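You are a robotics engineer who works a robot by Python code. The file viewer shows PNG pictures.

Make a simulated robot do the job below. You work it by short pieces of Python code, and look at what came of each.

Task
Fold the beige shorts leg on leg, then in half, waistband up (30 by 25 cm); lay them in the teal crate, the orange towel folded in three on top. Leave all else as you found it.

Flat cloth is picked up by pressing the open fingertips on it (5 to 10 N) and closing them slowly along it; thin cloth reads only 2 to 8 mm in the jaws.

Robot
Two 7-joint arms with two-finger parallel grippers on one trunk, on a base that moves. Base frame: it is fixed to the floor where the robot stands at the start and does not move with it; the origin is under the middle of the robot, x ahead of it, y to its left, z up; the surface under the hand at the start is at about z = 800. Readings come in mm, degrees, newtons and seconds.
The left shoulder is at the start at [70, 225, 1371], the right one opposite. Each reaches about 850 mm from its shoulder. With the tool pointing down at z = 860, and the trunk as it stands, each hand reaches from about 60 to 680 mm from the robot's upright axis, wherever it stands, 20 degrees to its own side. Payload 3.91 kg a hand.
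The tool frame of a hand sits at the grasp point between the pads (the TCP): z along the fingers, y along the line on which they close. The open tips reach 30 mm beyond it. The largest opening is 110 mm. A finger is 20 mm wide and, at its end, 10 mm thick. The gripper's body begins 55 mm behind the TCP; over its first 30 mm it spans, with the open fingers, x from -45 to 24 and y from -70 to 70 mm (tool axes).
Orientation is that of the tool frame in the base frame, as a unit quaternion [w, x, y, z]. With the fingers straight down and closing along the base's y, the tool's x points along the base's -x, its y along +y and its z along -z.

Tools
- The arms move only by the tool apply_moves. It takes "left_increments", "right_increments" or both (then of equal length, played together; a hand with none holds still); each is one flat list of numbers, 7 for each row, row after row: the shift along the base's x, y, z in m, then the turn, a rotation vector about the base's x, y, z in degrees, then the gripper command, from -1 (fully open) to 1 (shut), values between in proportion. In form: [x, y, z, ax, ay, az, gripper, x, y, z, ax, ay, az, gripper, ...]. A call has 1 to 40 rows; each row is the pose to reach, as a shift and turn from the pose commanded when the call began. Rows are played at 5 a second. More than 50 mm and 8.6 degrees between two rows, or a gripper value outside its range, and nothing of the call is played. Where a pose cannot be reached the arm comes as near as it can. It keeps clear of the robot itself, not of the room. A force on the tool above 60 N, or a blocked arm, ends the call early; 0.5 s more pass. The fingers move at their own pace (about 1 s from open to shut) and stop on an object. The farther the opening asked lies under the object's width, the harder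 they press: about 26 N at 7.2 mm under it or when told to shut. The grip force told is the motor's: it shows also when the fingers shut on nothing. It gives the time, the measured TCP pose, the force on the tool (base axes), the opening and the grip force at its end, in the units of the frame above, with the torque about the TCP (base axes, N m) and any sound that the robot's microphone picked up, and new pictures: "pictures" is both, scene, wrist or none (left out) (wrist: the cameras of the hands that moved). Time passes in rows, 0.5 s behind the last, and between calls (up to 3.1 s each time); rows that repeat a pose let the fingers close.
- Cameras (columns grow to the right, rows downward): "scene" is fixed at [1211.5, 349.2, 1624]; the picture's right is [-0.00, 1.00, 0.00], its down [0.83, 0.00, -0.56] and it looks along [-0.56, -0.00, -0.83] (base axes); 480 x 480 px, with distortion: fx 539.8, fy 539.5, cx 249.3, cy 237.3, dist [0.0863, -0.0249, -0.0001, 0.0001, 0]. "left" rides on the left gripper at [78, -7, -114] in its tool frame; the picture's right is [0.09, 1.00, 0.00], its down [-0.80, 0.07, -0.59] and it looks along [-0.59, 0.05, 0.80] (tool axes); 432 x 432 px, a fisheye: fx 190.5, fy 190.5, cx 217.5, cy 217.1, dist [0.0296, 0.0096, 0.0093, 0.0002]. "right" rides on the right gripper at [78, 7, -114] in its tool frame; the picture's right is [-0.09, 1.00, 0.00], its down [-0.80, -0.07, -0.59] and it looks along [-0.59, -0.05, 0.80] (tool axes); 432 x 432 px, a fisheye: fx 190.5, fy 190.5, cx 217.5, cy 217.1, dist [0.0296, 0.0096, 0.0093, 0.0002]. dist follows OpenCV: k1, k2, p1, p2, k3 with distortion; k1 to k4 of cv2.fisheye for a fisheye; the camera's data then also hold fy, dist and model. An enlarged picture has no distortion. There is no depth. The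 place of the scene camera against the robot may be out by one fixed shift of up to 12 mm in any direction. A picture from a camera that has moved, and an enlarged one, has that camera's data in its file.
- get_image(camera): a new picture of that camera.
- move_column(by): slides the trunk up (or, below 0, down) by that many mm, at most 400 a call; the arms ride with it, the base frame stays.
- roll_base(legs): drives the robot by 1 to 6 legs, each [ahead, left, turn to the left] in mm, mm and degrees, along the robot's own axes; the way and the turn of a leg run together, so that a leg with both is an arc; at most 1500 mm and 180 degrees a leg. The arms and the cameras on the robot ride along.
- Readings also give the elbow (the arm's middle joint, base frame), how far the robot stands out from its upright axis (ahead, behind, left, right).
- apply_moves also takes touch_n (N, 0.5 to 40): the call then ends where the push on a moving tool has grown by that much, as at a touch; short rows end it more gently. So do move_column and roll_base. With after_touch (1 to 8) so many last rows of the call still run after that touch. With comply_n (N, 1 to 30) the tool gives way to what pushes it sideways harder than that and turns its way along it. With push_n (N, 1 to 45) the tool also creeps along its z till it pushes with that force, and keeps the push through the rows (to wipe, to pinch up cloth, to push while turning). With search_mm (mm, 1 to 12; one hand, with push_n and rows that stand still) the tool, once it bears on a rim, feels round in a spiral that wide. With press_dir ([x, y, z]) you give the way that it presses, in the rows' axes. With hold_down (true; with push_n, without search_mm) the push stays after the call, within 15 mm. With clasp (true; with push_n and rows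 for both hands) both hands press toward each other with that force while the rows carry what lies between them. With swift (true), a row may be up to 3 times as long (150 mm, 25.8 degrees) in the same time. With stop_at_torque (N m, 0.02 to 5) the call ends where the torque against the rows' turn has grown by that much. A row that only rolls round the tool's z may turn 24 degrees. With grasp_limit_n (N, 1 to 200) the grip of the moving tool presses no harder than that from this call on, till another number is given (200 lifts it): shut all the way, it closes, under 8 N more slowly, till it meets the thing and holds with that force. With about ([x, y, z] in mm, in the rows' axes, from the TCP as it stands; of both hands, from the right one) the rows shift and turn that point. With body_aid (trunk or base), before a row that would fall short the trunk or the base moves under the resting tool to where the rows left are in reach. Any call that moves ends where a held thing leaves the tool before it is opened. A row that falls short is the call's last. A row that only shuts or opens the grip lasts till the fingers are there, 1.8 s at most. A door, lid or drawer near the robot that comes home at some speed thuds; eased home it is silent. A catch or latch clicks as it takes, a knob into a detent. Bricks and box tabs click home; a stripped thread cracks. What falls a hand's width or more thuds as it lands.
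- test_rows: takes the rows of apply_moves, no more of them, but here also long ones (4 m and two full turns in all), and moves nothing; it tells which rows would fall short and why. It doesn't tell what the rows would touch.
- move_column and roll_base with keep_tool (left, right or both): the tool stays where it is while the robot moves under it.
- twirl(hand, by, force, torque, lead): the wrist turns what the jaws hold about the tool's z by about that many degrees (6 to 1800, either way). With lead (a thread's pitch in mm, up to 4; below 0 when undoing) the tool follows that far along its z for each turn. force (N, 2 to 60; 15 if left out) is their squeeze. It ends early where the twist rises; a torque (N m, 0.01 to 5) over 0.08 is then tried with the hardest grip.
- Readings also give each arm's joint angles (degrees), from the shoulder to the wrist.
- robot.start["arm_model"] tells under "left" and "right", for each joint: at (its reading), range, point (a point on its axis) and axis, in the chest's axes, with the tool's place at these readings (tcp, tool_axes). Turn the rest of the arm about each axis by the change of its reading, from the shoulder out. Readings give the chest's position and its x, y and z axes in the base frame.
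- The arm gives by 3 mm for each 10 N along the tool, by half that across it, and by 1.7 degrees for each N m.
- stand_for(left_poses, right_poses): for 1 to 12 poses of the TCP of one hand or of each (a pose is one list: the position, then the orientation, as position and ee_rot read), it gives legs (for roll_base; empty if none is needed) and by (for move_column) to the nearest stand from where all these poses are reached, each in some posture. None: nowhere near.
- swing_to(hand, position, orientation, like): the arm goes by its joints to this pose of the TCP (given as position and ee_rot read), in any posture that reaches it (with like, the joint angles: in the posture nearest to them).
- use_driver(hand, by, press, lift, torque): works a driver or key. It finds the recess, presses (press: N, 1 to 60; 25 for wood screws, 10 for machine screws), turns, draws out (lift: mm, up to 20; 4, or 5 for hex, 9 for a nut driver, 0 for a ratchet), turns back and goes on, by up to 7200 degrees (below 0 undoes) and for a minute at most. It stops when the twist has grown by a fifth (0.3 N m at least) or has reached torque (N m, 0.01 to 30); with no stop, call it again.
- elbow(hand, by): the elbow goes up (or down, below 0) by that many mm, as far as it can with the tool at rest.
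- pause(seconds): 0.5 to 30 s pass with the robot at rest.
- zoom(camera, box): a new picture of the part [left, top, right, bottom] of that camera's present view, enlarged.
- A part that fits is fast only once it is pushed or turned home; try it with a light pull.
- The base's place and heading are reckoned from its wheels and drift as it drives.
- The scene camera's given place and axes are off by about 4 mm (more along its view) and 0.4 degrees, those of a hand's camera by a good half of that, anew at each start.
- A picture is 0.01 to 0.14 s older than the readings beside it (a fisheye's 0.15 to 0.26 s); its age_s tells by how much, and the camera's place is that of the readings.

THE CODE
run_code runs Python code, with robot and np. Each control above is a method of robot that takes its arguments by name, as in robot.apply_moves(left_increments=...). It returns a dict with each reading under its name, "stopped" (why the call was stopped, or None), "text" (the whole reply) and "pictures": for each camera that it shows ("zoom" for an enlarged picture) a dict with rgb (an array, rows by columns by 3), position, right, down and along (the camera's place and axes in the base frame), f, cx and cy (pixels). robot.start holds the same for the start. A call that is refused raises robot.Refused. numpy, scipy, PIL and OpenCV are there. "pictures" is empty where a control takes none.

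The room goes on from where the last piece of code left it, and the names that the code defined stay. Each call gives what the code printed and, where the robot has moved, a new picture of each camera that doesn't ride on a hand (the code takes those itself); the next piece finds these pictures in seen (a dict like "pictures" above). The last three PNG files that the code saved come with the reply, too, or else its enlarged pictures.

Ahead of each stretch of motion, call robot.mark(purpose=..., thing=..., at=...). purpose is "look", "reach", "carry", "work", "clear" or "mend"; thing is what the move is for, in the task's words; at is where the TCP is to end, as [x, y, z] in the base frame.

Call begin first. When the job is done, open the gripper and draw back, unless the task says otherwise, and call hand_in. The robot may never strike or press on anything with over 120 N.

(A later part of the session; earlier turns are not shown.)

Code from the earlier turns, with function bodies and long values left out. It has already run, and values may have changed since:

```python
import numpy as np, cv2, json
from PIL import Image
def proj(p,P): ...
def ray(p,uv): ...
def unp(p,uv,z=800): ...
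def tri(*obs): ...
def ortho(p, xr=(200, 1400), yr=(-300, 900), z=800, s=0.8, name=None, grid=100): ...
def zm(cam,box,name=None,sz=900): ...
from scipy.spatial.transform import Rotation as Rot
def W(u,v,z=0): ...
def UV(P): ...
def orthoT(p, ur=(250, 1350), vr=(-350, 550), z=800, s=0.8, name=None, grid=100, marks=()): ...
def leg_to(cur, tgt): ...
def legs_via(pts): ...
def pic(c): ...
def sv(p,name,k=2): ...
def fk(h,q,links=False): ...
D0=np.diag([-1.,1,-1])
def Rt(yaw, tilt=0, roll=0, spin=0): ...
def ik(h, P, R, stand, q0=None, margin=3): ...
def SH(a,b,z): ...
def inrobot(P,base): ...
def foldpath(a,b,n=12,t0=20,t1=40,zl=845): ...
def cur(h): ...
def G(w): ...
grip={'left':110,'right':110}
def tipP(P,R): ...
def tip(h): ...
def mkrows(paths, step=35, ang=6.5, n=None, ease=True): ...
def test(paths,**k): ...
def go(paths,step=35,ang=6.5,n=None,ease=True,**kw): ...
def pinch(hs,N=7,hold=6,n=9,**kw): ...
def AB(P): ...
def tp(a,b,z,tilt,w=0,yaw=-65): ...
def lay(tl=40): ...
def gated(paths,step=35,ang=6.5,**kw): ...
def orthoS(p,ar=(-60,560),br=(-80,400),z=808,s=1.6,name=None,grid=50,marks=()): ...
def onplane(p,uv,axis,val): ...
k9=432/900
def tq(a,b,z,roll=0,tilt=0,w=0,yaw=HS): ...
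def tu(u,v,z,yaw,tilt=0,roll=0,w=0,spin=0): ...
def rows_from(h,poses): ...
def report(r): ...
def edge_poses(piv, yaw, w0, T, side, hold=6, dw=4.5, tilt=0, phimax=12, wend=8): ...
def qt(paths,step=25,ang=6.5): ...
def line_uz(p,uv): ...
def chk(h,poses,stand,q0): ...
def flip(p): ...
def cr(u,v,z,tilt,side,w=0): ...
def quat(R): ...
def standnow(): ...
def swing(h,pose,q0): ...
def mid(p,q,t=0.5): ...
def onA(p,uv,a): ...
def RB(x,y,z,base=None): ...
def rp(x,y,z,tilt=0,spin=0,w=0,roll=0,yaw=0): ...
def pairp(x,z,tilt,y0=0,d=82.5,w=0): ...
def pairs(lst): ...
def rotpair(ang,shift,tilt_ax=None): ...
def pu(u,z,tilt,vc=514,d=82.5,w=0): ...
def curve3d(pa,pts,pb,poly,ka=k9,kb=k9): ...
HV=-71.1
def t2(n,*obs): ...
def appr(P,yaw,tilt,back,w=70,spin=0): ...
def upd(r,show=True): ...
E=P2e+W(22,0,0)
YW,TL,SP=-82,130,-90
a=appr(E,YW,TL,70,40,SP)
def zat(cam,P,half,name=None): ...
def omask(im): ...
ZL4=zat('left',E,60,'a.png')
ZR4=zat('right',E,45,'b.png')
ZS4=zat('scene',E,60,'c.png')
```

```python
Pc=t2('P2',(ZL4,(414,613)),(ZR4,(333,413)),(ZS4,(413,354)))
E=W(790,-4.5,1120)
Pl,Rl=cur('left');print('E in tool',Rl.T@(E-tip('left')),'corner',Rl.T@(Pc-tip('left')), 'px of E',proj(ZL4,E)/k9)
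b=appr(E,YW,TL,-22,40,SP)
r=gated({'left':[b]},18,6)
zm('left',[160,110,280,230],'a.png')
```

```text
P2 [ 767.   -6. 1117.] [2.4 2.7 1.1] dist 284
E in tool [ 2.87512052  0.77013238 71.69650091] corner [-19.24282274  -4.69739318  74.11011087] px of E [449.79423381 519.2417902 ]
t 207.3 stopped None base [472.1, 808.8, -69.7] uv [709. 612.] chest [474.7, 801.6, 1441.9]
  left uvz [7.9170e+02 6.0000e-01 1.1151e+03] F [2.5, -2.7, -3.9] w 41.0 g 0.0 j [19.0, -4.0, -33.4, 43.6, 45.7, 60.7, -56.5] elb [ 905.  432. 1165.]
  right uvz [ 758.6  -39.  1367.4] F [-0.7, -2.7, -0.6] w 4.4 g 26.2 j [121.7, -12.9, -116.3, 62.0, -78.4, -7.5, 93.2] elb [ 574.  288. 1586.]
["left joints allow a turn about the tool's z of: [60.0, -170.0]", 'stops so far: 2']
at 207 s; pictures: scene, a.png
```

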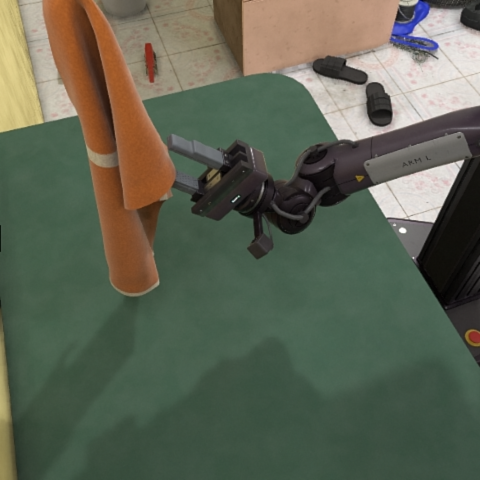

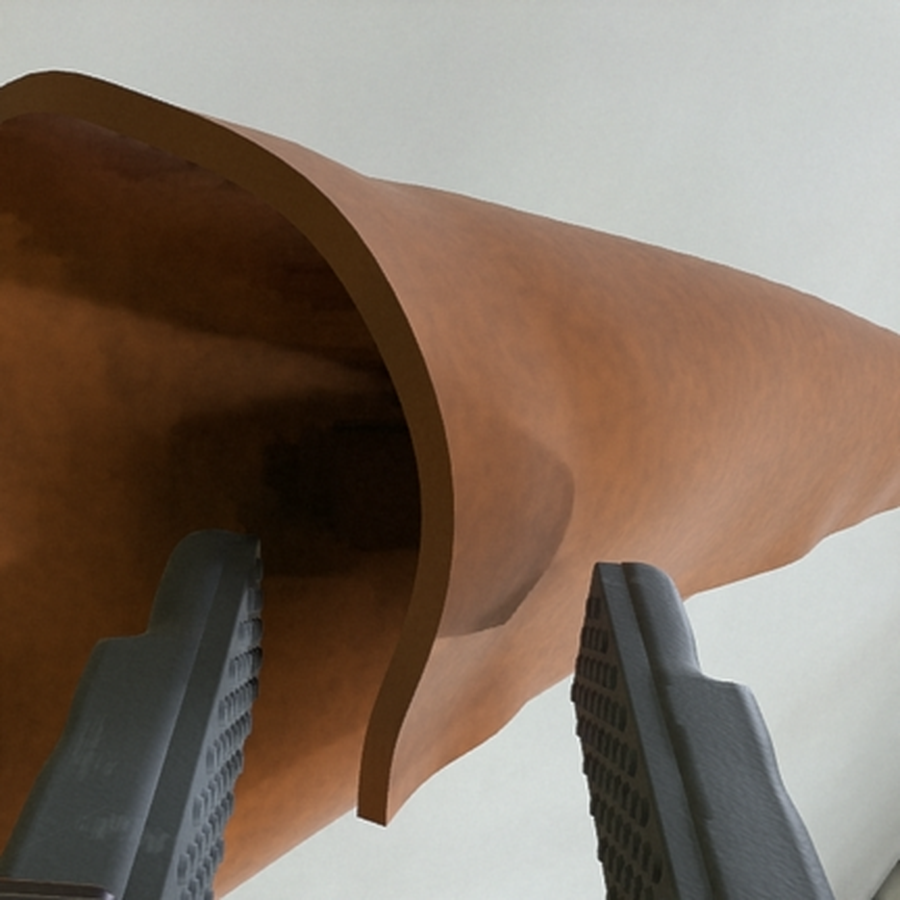

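```python
robot.mark(purpose='work',thing='orange towel, grip the second corner',at=[float(x) for x in b[0]])
r=robot.apply_moves(left_increments=[v for w in(25,10,0,0) for v in[0,0,0,0,0,0,G(w)]]);grip['left']=0;report(r)
zm('left',[160,110,280,230],'a.png');zat('right',E,45,'b.png')
```

```text
t 209.7 stopped None base [472.1, 808.8, -69.7] uv [709. 612.] chest [474.7, 801.7, 1441.9]
  left uvz [7.9160e+02 7.0000e-01 1.1146e+03] F [2.5, -2.9, -1.1] w 3.4 g 18.3 j [19.3, -4.5, -32.8, 42.6, 45.6, 61.8, -56.6] elb [ 902.  431. 1166.]
  right uvz [ 758.6  -38.9 1367.3] F [-0.8, -2.7, -0.8] w 4.4 g 26.2 j [121.7, -12.9, -116.3, 62.0, -78.4, -7.5, 93.2] elb [ 574.  288. 1586.]
['stops so far: 2']
at 210 s; pictures: scene, a.png, b.png
```

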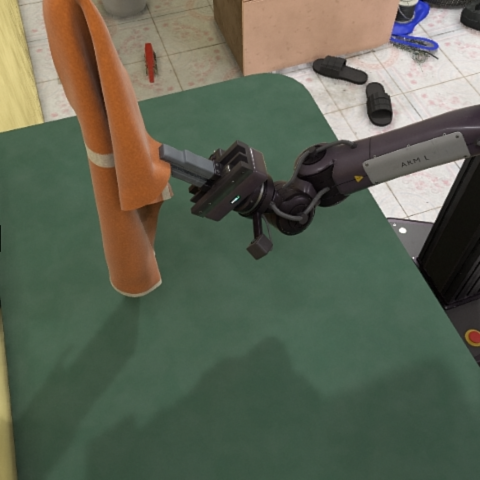

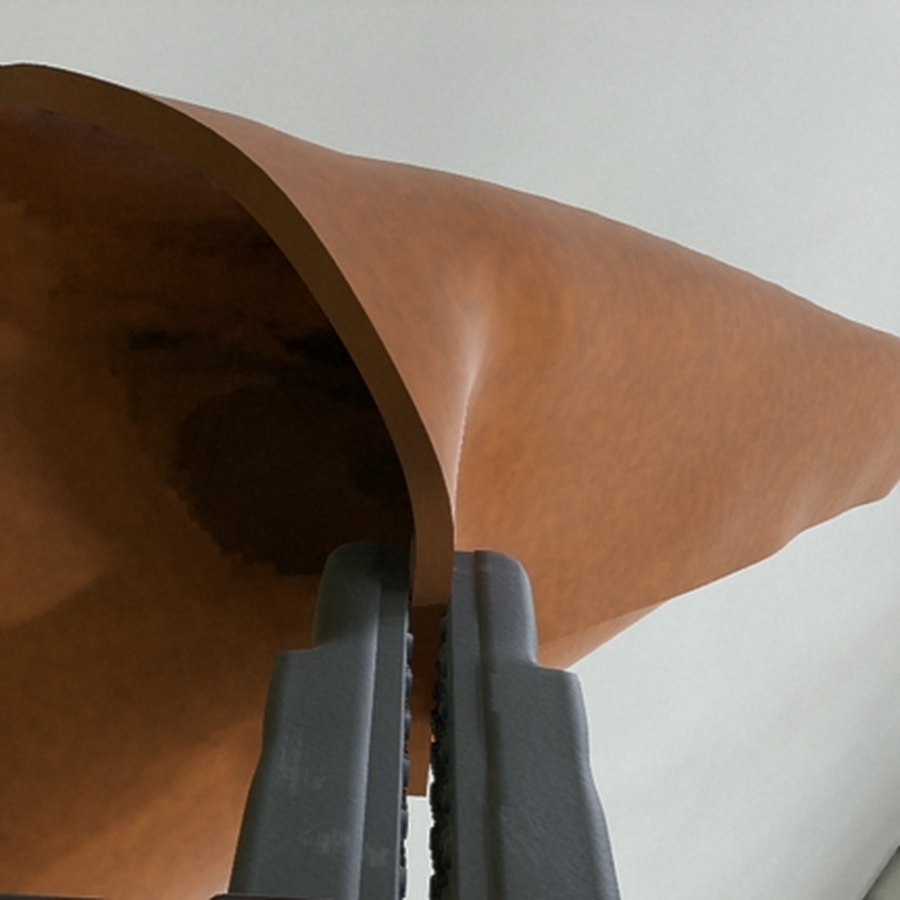

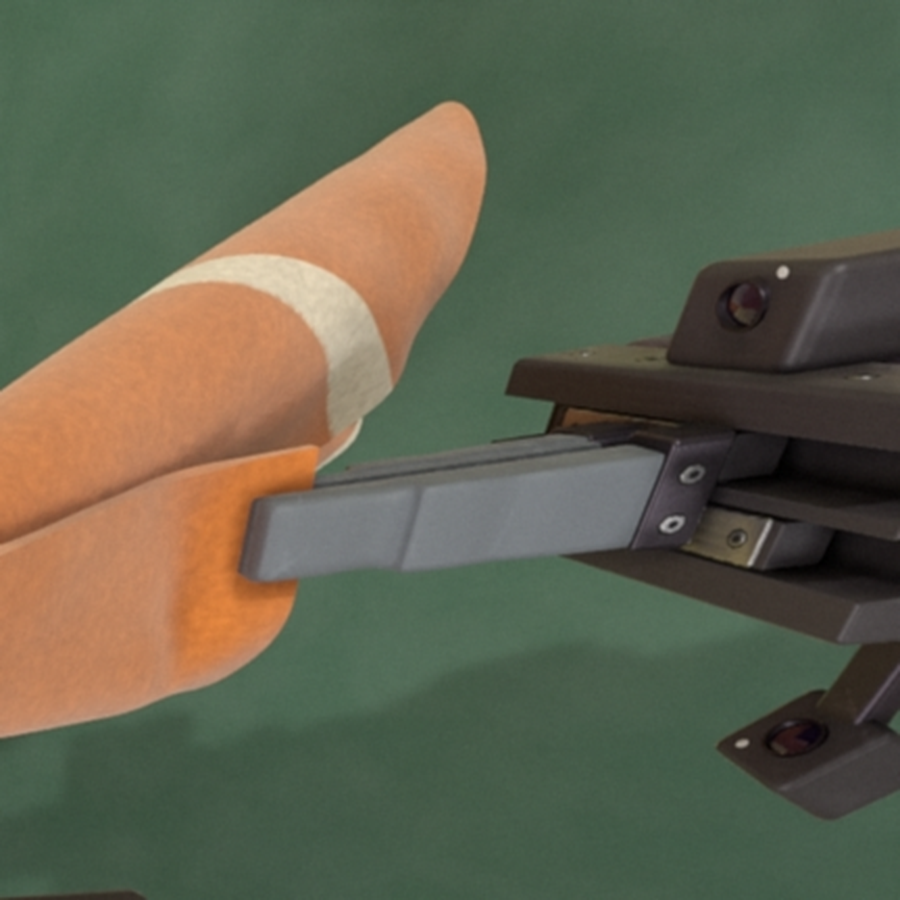

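```python
def Rq(tilt,roll=0,spin=0): return (Rot.from_euler('z',HV,degrees=True)*Rot.from_euler('y',-tilt,degrees=True)*Rot.from_euler('x',roll,degrees=True)*Rot.from_euler('z',spin,degrees=True)).as_matrix()@D0
def wq(u,v,z,tilt,roll=0,spin=0,w=0): R=Rq(tilt,roll,spin);return (tipP(W(u,v,z),R),R,w)
print(UV(tip('left')).round(),UV(tip('right')).round())
paths={'left':[wq(835,-20,1165,110,-15,-60),wq(850,-25,1250,85,-28,-25),wq(830,-30,1335,62,-35,0)],
       'right':[tu(705,-52,1345,-85,50,0,0,90),tu(645,-40,1340,-77,52,0,0,90),tu(600,-30,1335,HV,55,0,0,90)]}
for a_,b_ in zip(paths['left'],paths['right']): print(round(np.linalg.norm((a_[0]+30*a_[1][:,2])-(b_[0]+30*b_[1][:,2]))))
robot.mark(purpose='work',thing='orange towel, spread it open',at=[float(x) for x in paths['left'][-1][0]])
r=gated(paths,22,6)
sv(pic('left'),'a.png');sv(pic('right'),'b.png');sv(pic('scene'),'c.png')
```

```text
[ 787.  -22. 1134.] [ 751.  -61. 1348.]
224
224
230
t 215.9 stopped None base [472.1, 808.8, -69.7] uv [709. 612.] chest [474.3, 801.7, 1441.7]
  left uvz [ 847.5   -7.6 1347.3] F [0.0, -4.3, -0.1] w 3.0 g 17.6 j [38.7, 33.3, -12.7, 105.5, -63.4, -24.8, 83.9] elb [1099.  376. 1256.]
  right uvz [ 600.    -4.9 1352.4] F [1.1, -2.0, -1.4] w 4.3 g 25.9 j [130.8, 30.6, -122.7, 110.1, -56.7, -25.0, 76.8] elb [ 351.  324. 1608.]
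["left joints allow a turn about the tool's z of: [280.0, -100.0]", "right joints allow a turn about the tool's z of: [110.0, -260.0]", 'stops so far: 2']
at 217 s; pictures: scene, a.png, b.png, c.png
```

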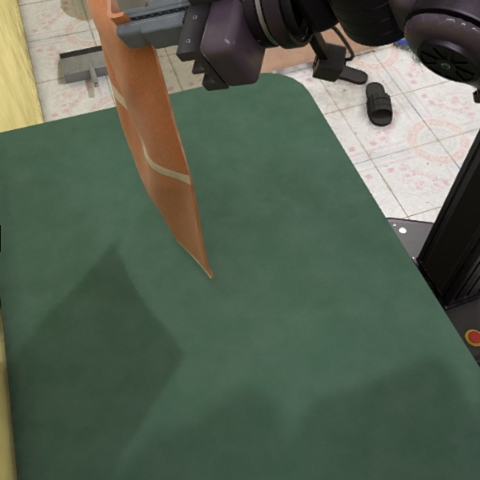

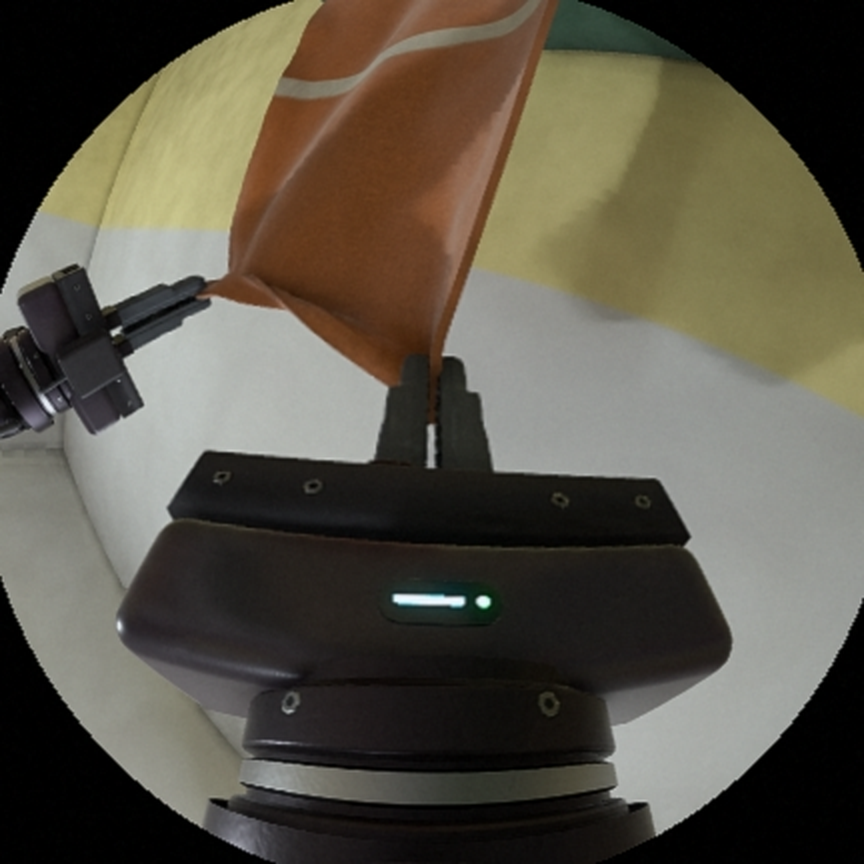

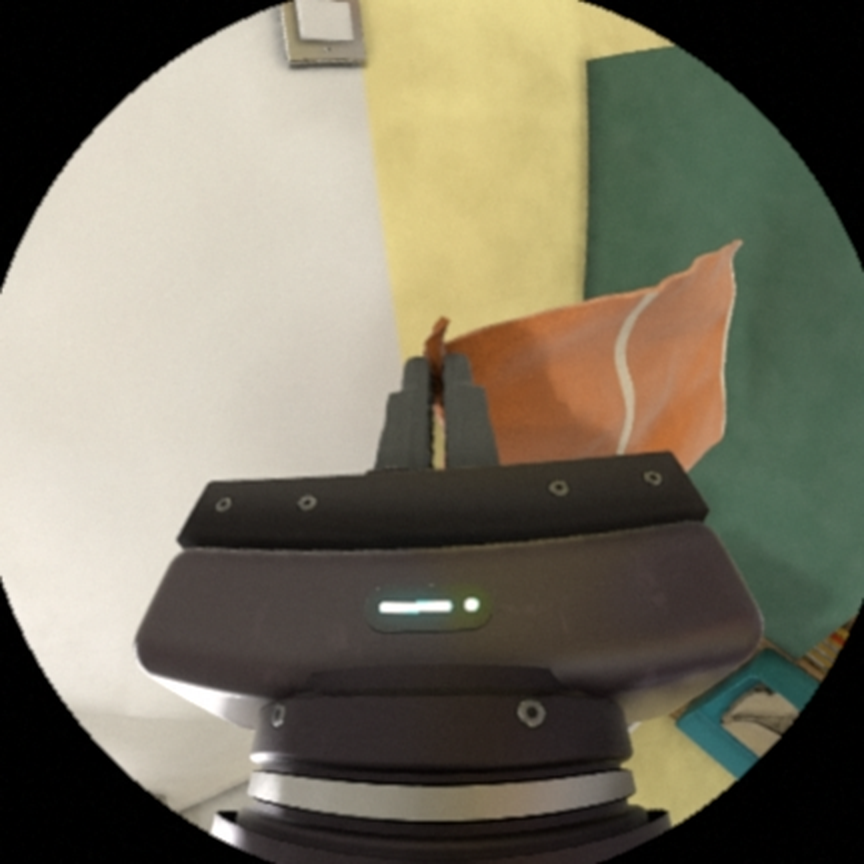

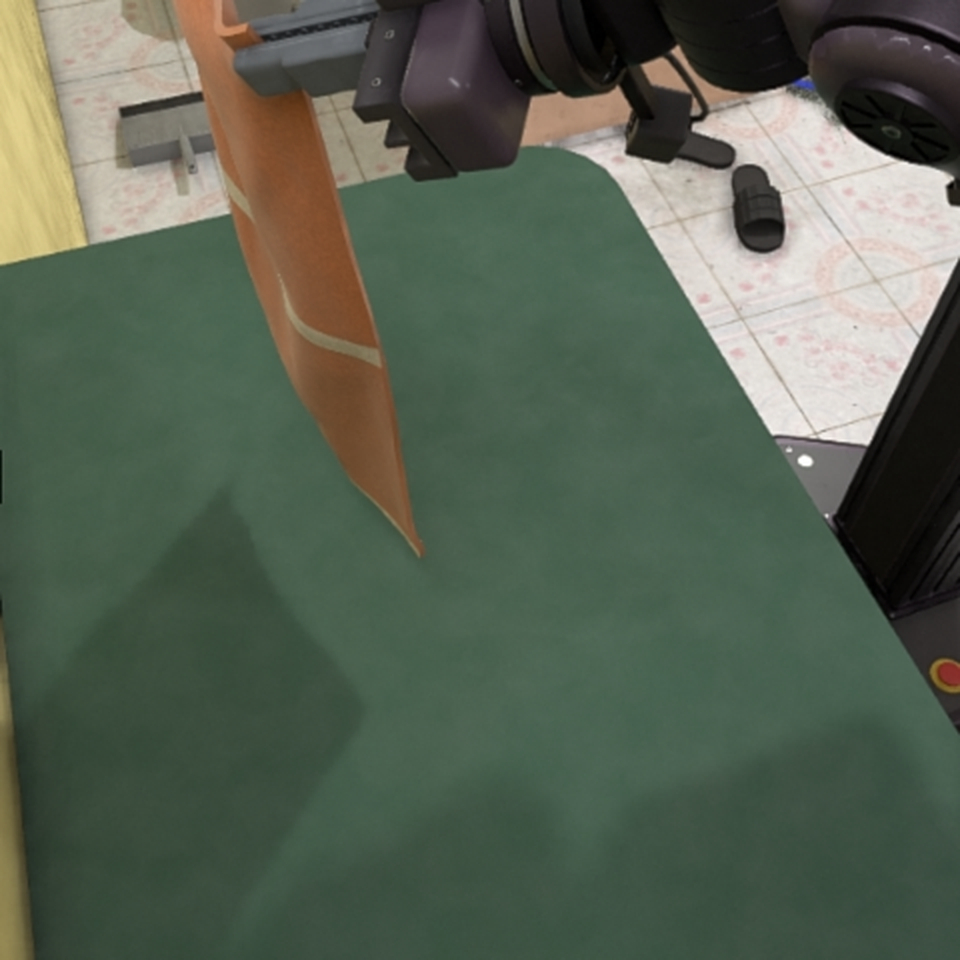

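```python
robot.pause(seconds=3)
ZS5=zm('scene',[60,0,360,300],'a.png');ZL5b=zm('left',[100,0,330,200],'b.png');ZR5b=zm('right',[220,90,400,270],'c.png')
```

```text
at 221 s; pictures: scene, a.png, b.png, c.png
```

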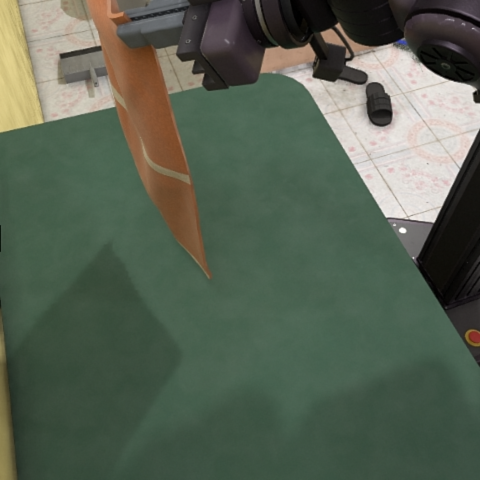

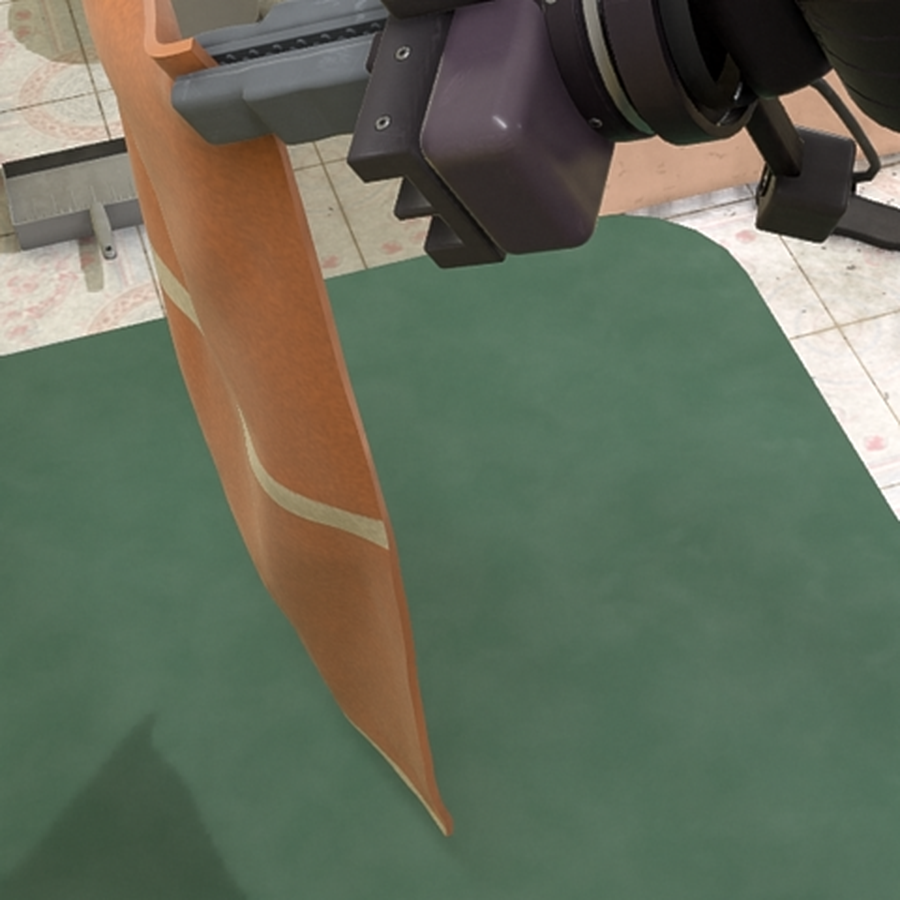

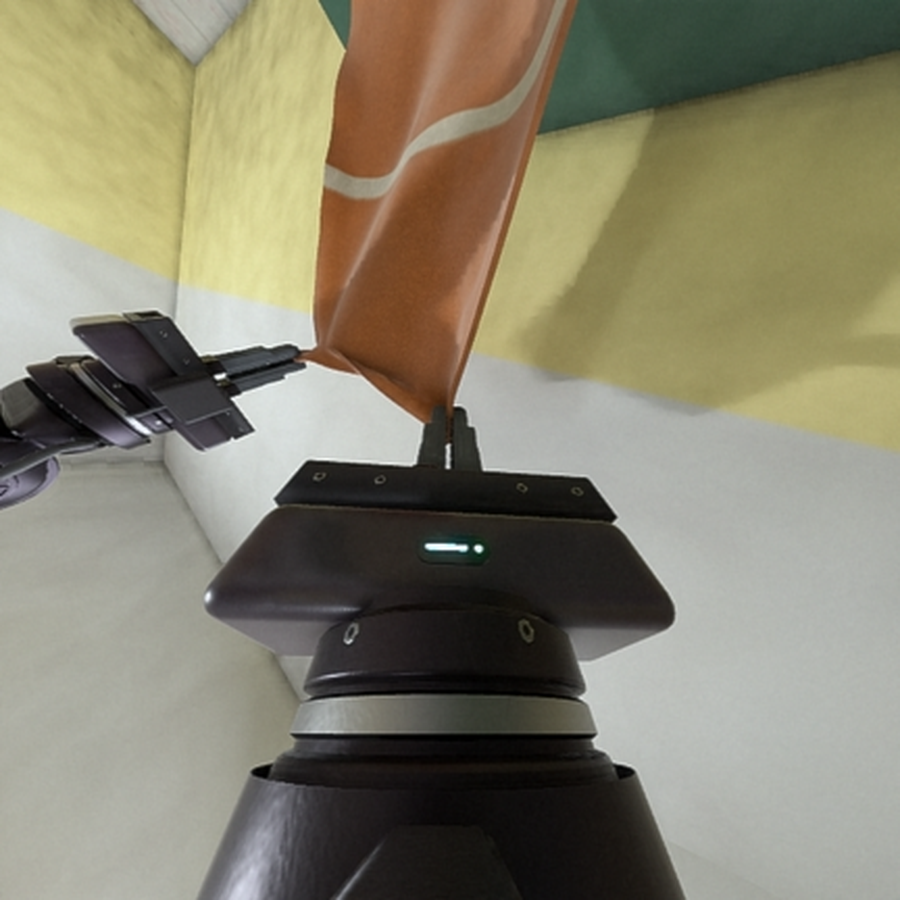

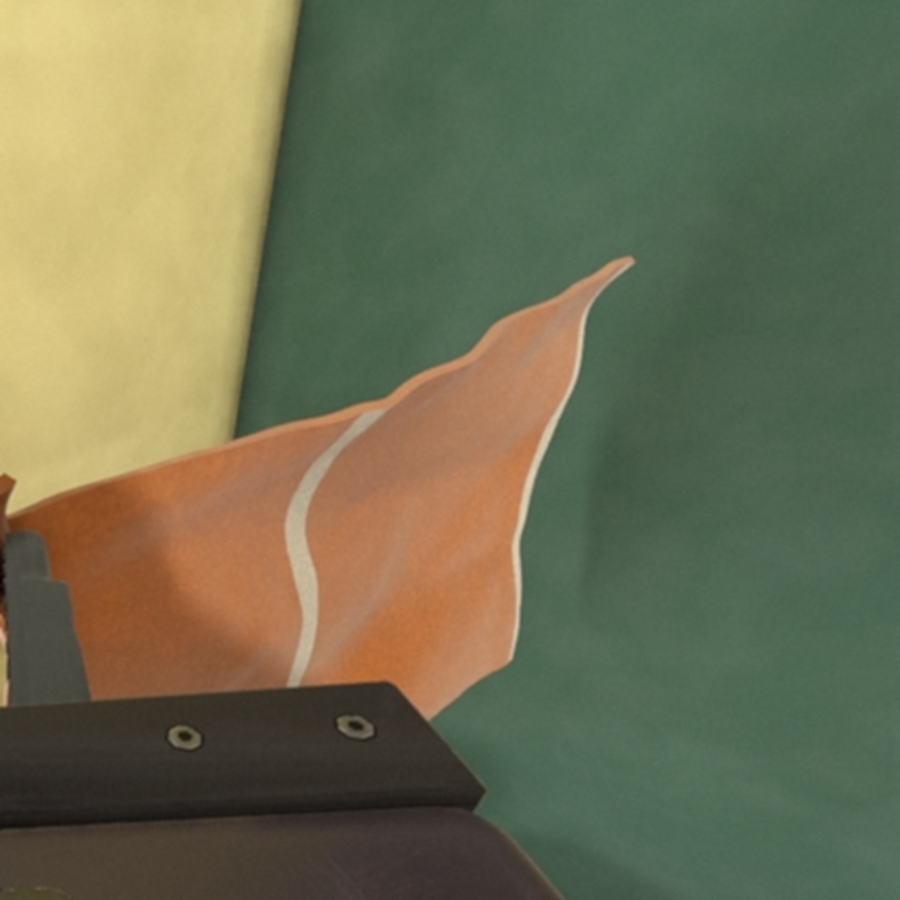

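```python
T0=tip('left')
BL=t2('bottom left',(ZS5,(448,832)),(ZR5b,(512,660)))
T0=tip('right')
t2('stripe right',(ZL5b,(323,177)),(ZR5b,(378,410)))
for z in(860,880,900): print('bottom right',UV(unp(ZR5b,np.array((632,260))*k9,z)).round(),proj(ZS5,unp(ZR5b,np.array((632,260))*k9,z))*900/480)
print(UV(tip('left')).round(),UV(tip('right')).round())
```

```text
bottom left [836.  16. 877.] [0.3 0.3] dist 461
stripe right [ 593.  -22. 1151.] [0.8 0.8] dist 184
bottom right [569. -30. 860.] [256.43085918 508.11840581]
bottom right [567. -25. 880.] [257.71564978 482.6250032 ]
bottom right [565. -21. 900.] [259.03980778 456.3504545 ]
[ 830.  -29. 1336.] [ 600.  -29. 1335.]
at 221 s; pictures: none, as the robot has not moved
```

```python
uL,uR=836,594
def tw(v,z,tl,tr,sr=90,rl=-35,w=0): return {'left':wq(uL,v,z,tl,rl,0,w),'right':wq(uR,v,z,tr,0,sr,w)}
lay1=[tw(-80,1305,62,55),tw(-112,1270,62,55),tw(-90,1235,62,55),tw(20,1175,60,50),tw(155,1095,55,42),tw(290,985,45,30)]
print(qt(pairs(lay1),28,6))
fin=[tw(240,955,38,22,95),tw(170,905,20,12,105),tw(110,835,3,3,115)]
print(qt(pairs(lay1+fin),40,8))
robot.mark(purpose='work',thing='orange towel, lay it flat',at=[float(x) for x in lay1[-1]['left'][0]])
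r=gated(pairs(lay1),24,6)
p=pic('scene');sv(p,'a.png');orthoT(p,ur=(480,960),vr=(-200,380),z=803,s=1.5,grid=50,name='b.png')
Image.fromarray(np.hstack([pic('left')['rgb'],pic('right')['rgb']])).resize((1600,800),Image.LANCZOS).save('c.png')
```

```text
OK
OK
t 227.6 stopped None base [472.1, 808.8, -69.7] uv [709. 612.] chest [473.5, 805.0, 1442.1]
  left uvz [ 852.5  308.1 1002.6] F [-0.8, -3.5, 0.1] w 3.1 g 17.9 j [-45.2, 40.3, -8.7, 122.7, -18.9, -8.6, 44.5] elb [1122.  700. 1266.]
  right uvz [ 594.5  305.3 1011.4] F [1.5, -1.9, 0.4] w 4.3 g 25.6 j [80.3, 22.5, -132.2, 127.5, -65.1, -63.9, 106.1] elb [ 389.  257. 1382.]
["left joints allow a turn about the tool's z of: [230.0, -150.0]", "right joints allow a turn about the tool's z of: [290.0, -300.0]", 'stops so far: 2']
at 228 s; pictures: scene, a.png, b.png, c.png
```

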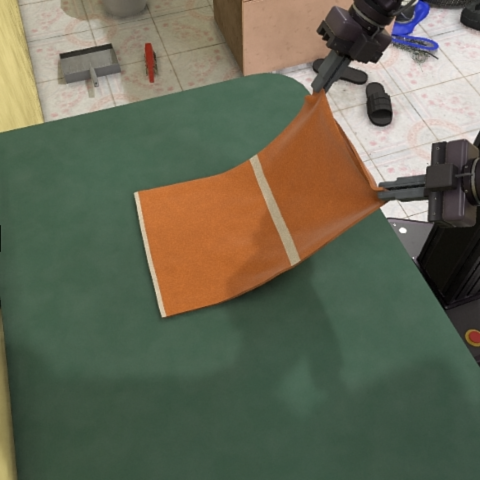

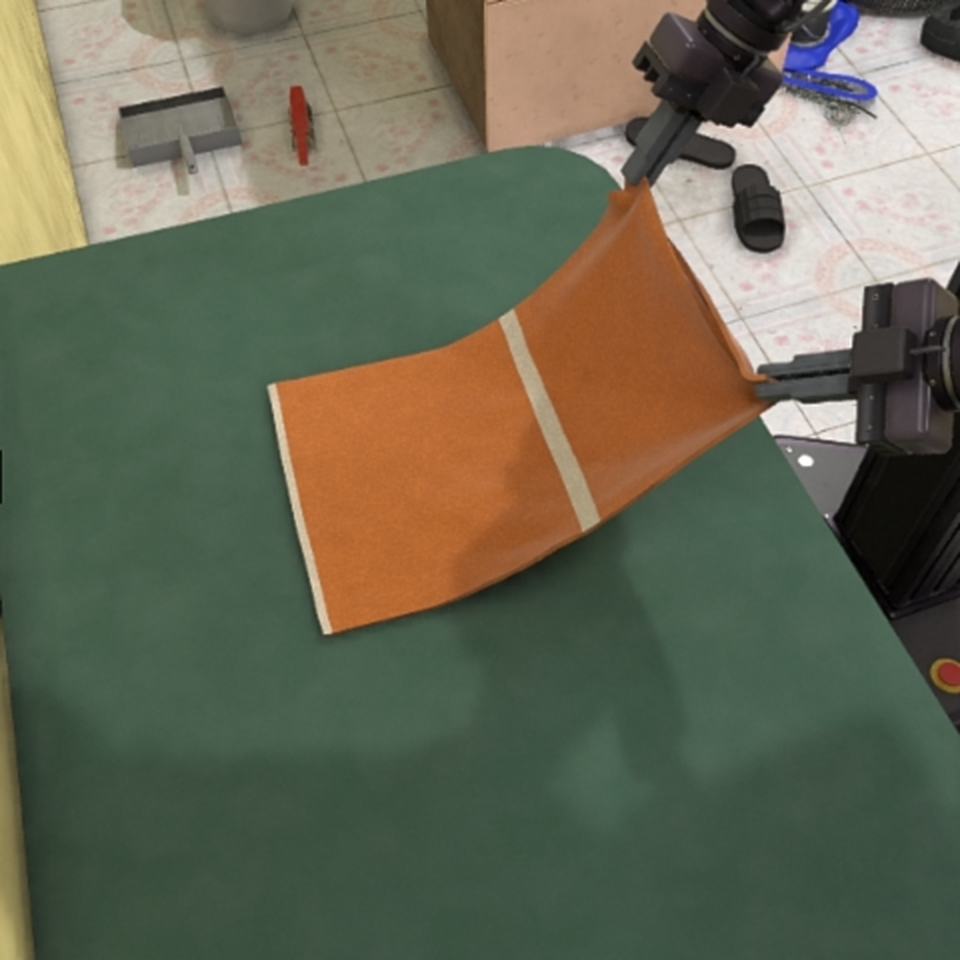

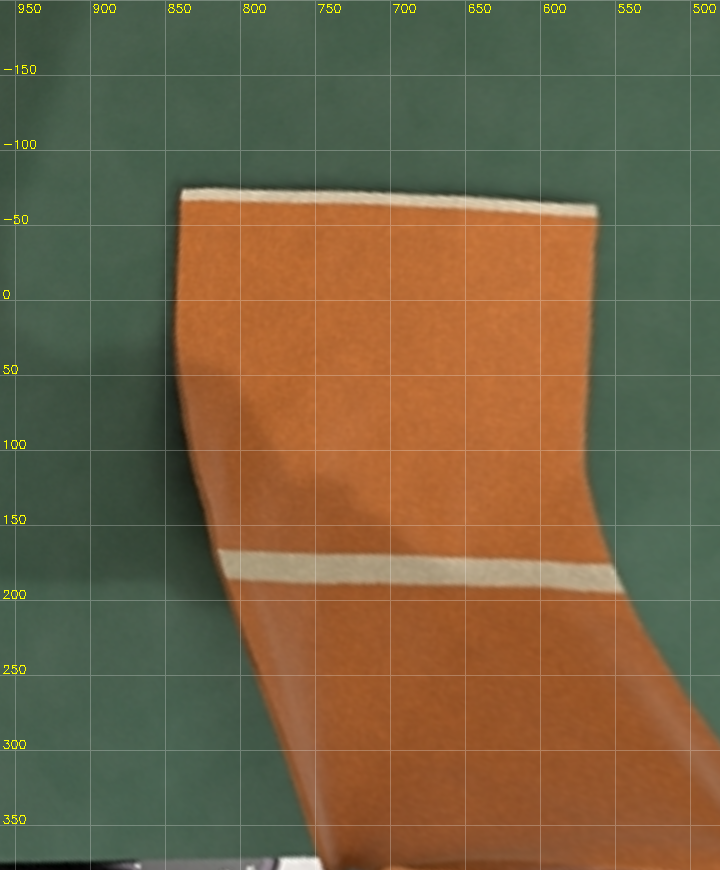

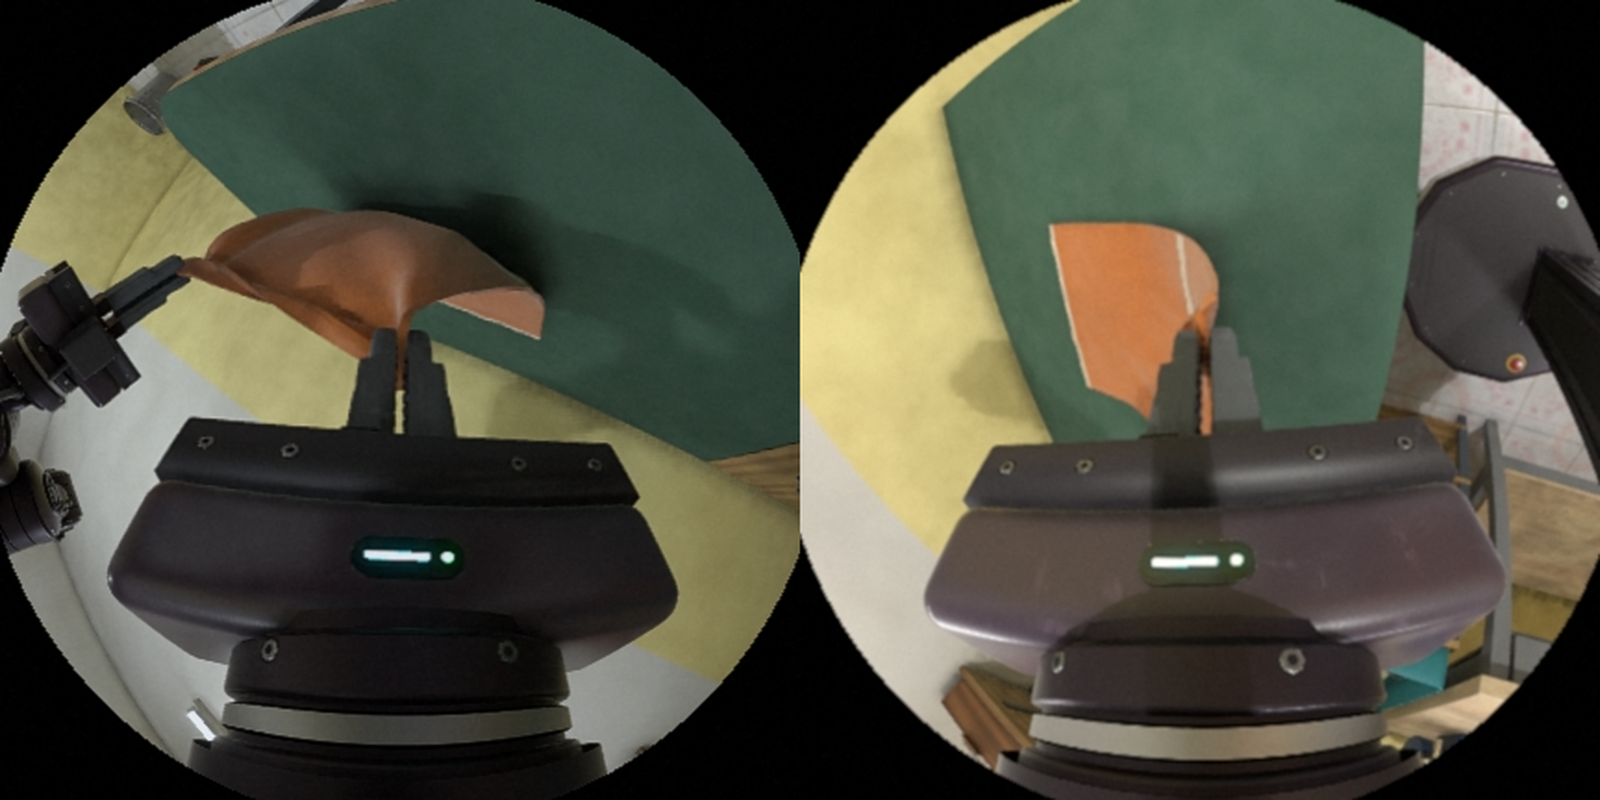

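```python
A_=W(838,-14,1332);B_=BL
ts=np.linspace(0,1,400);ds=[np.linalg.norm(np.cross(A_+(B_-A_)*t-ZS5['position'],ray(ZS5,np.array((390,535))*480/900))) for t in ts];t=ts[int(np.argmin(ds))];Lr=np.linalg.norm(B_-A_)
print('stripe from jaws',t*Lr,'to bottom',(1-t)*Lr,min(ds))
Sx=pic('scene');Lx=pic('left');Rx=pic('right')
zs=zat('scene',W(700,-60,803),90);zr=zat('right',W(620,0,803),70)
a=orthoT(zs,ur=(520,880),vr=(-120,220),z=804,s=2.2,grid=20);b=orthoT(zr,ur=(520,880),vr=(-120,220),z=804,s=2.2,grid=20)
Image.fromarray(np.hstack([a,b])).save('a.png')
print(UV(unp(Lx,(541*0.54,339*0.54),804)).round())
```

```text
stripe from jaws 209.2474313916102 to bottom 246.98057475731042 6.72667095726534
[836. -63. 804.]
at 228 s; pictures: a.png
```

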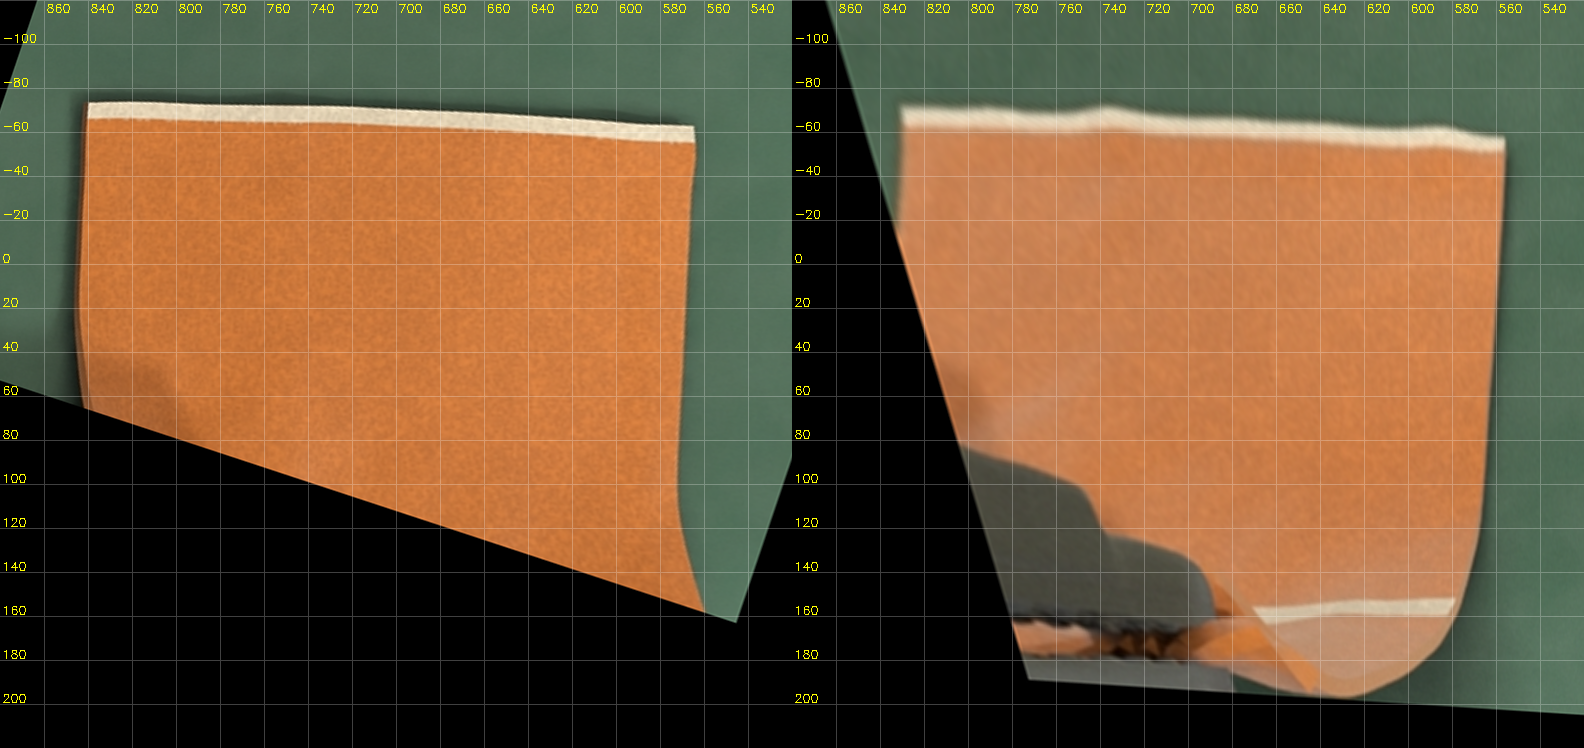

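```python
def tw2(ul,ur,v,z,tl,tr,sr=90,rl=-35,w=0,dv=7): return {'left':wq(ul,v,z,tl,rl,0,w),'right':wq(ur,v+dv,z,tr,0,sr,w)}
fin=[tw2(834,592,262,950,40,24,95),tw2(832,588,215,930,30,18,100),tw2(829,584,160,890,15,10,108),tw2(826,581,118,828,0,0,118)]
robot.mark(purpose='work',thing='orange towel, fold the first third',at=[float(x) for x in fin[-1]['left'][0]])
r=gated(pairs(fin),20,6)
p=zat('scene',W(700,80,803),130,'a.png');orthoT(p,ur=(480,960),vr=(-150,330),z=806,s=1.8,grid=50,name='b.png')
Image.fromarray(np.hstack([pic('left')['rgb'],pic('right')['rgb']])).resize((1600,800),Image.LANCZOS).save('c.png')
```

```text
t 232.1 stopped None base [472.1, 808.8, -69.7] uv [709. 612.] chest [474.6, 800.5, 1442.7]
  left uvz [841.3 116.6 851.2] F [-4.3, -2.2, 0.2] w 3.2 g 17.4 j [33.3, 14.9, -30.3, 32.9, -64.5, -17.4, 65.3] elb [1006.  372. 1208.]
  right uvz [582.8 124.7 857.5] F [4.9, 0.5, 1.4] w 4.3 g 25.9 j [68.2, 15.1, -123.6, 60.3, -46.0, -0.8, 25.0] elb [ 428.  266. 1323.]
["left joints allow a turn about the tool's z of: [320.0, -160.0]", "right joints allow a turn about the tool's z of: [300.0, -210.0]", 'stops so far: 2']
at 232 s; pictures: scene, a.png, b.png, c.png
```

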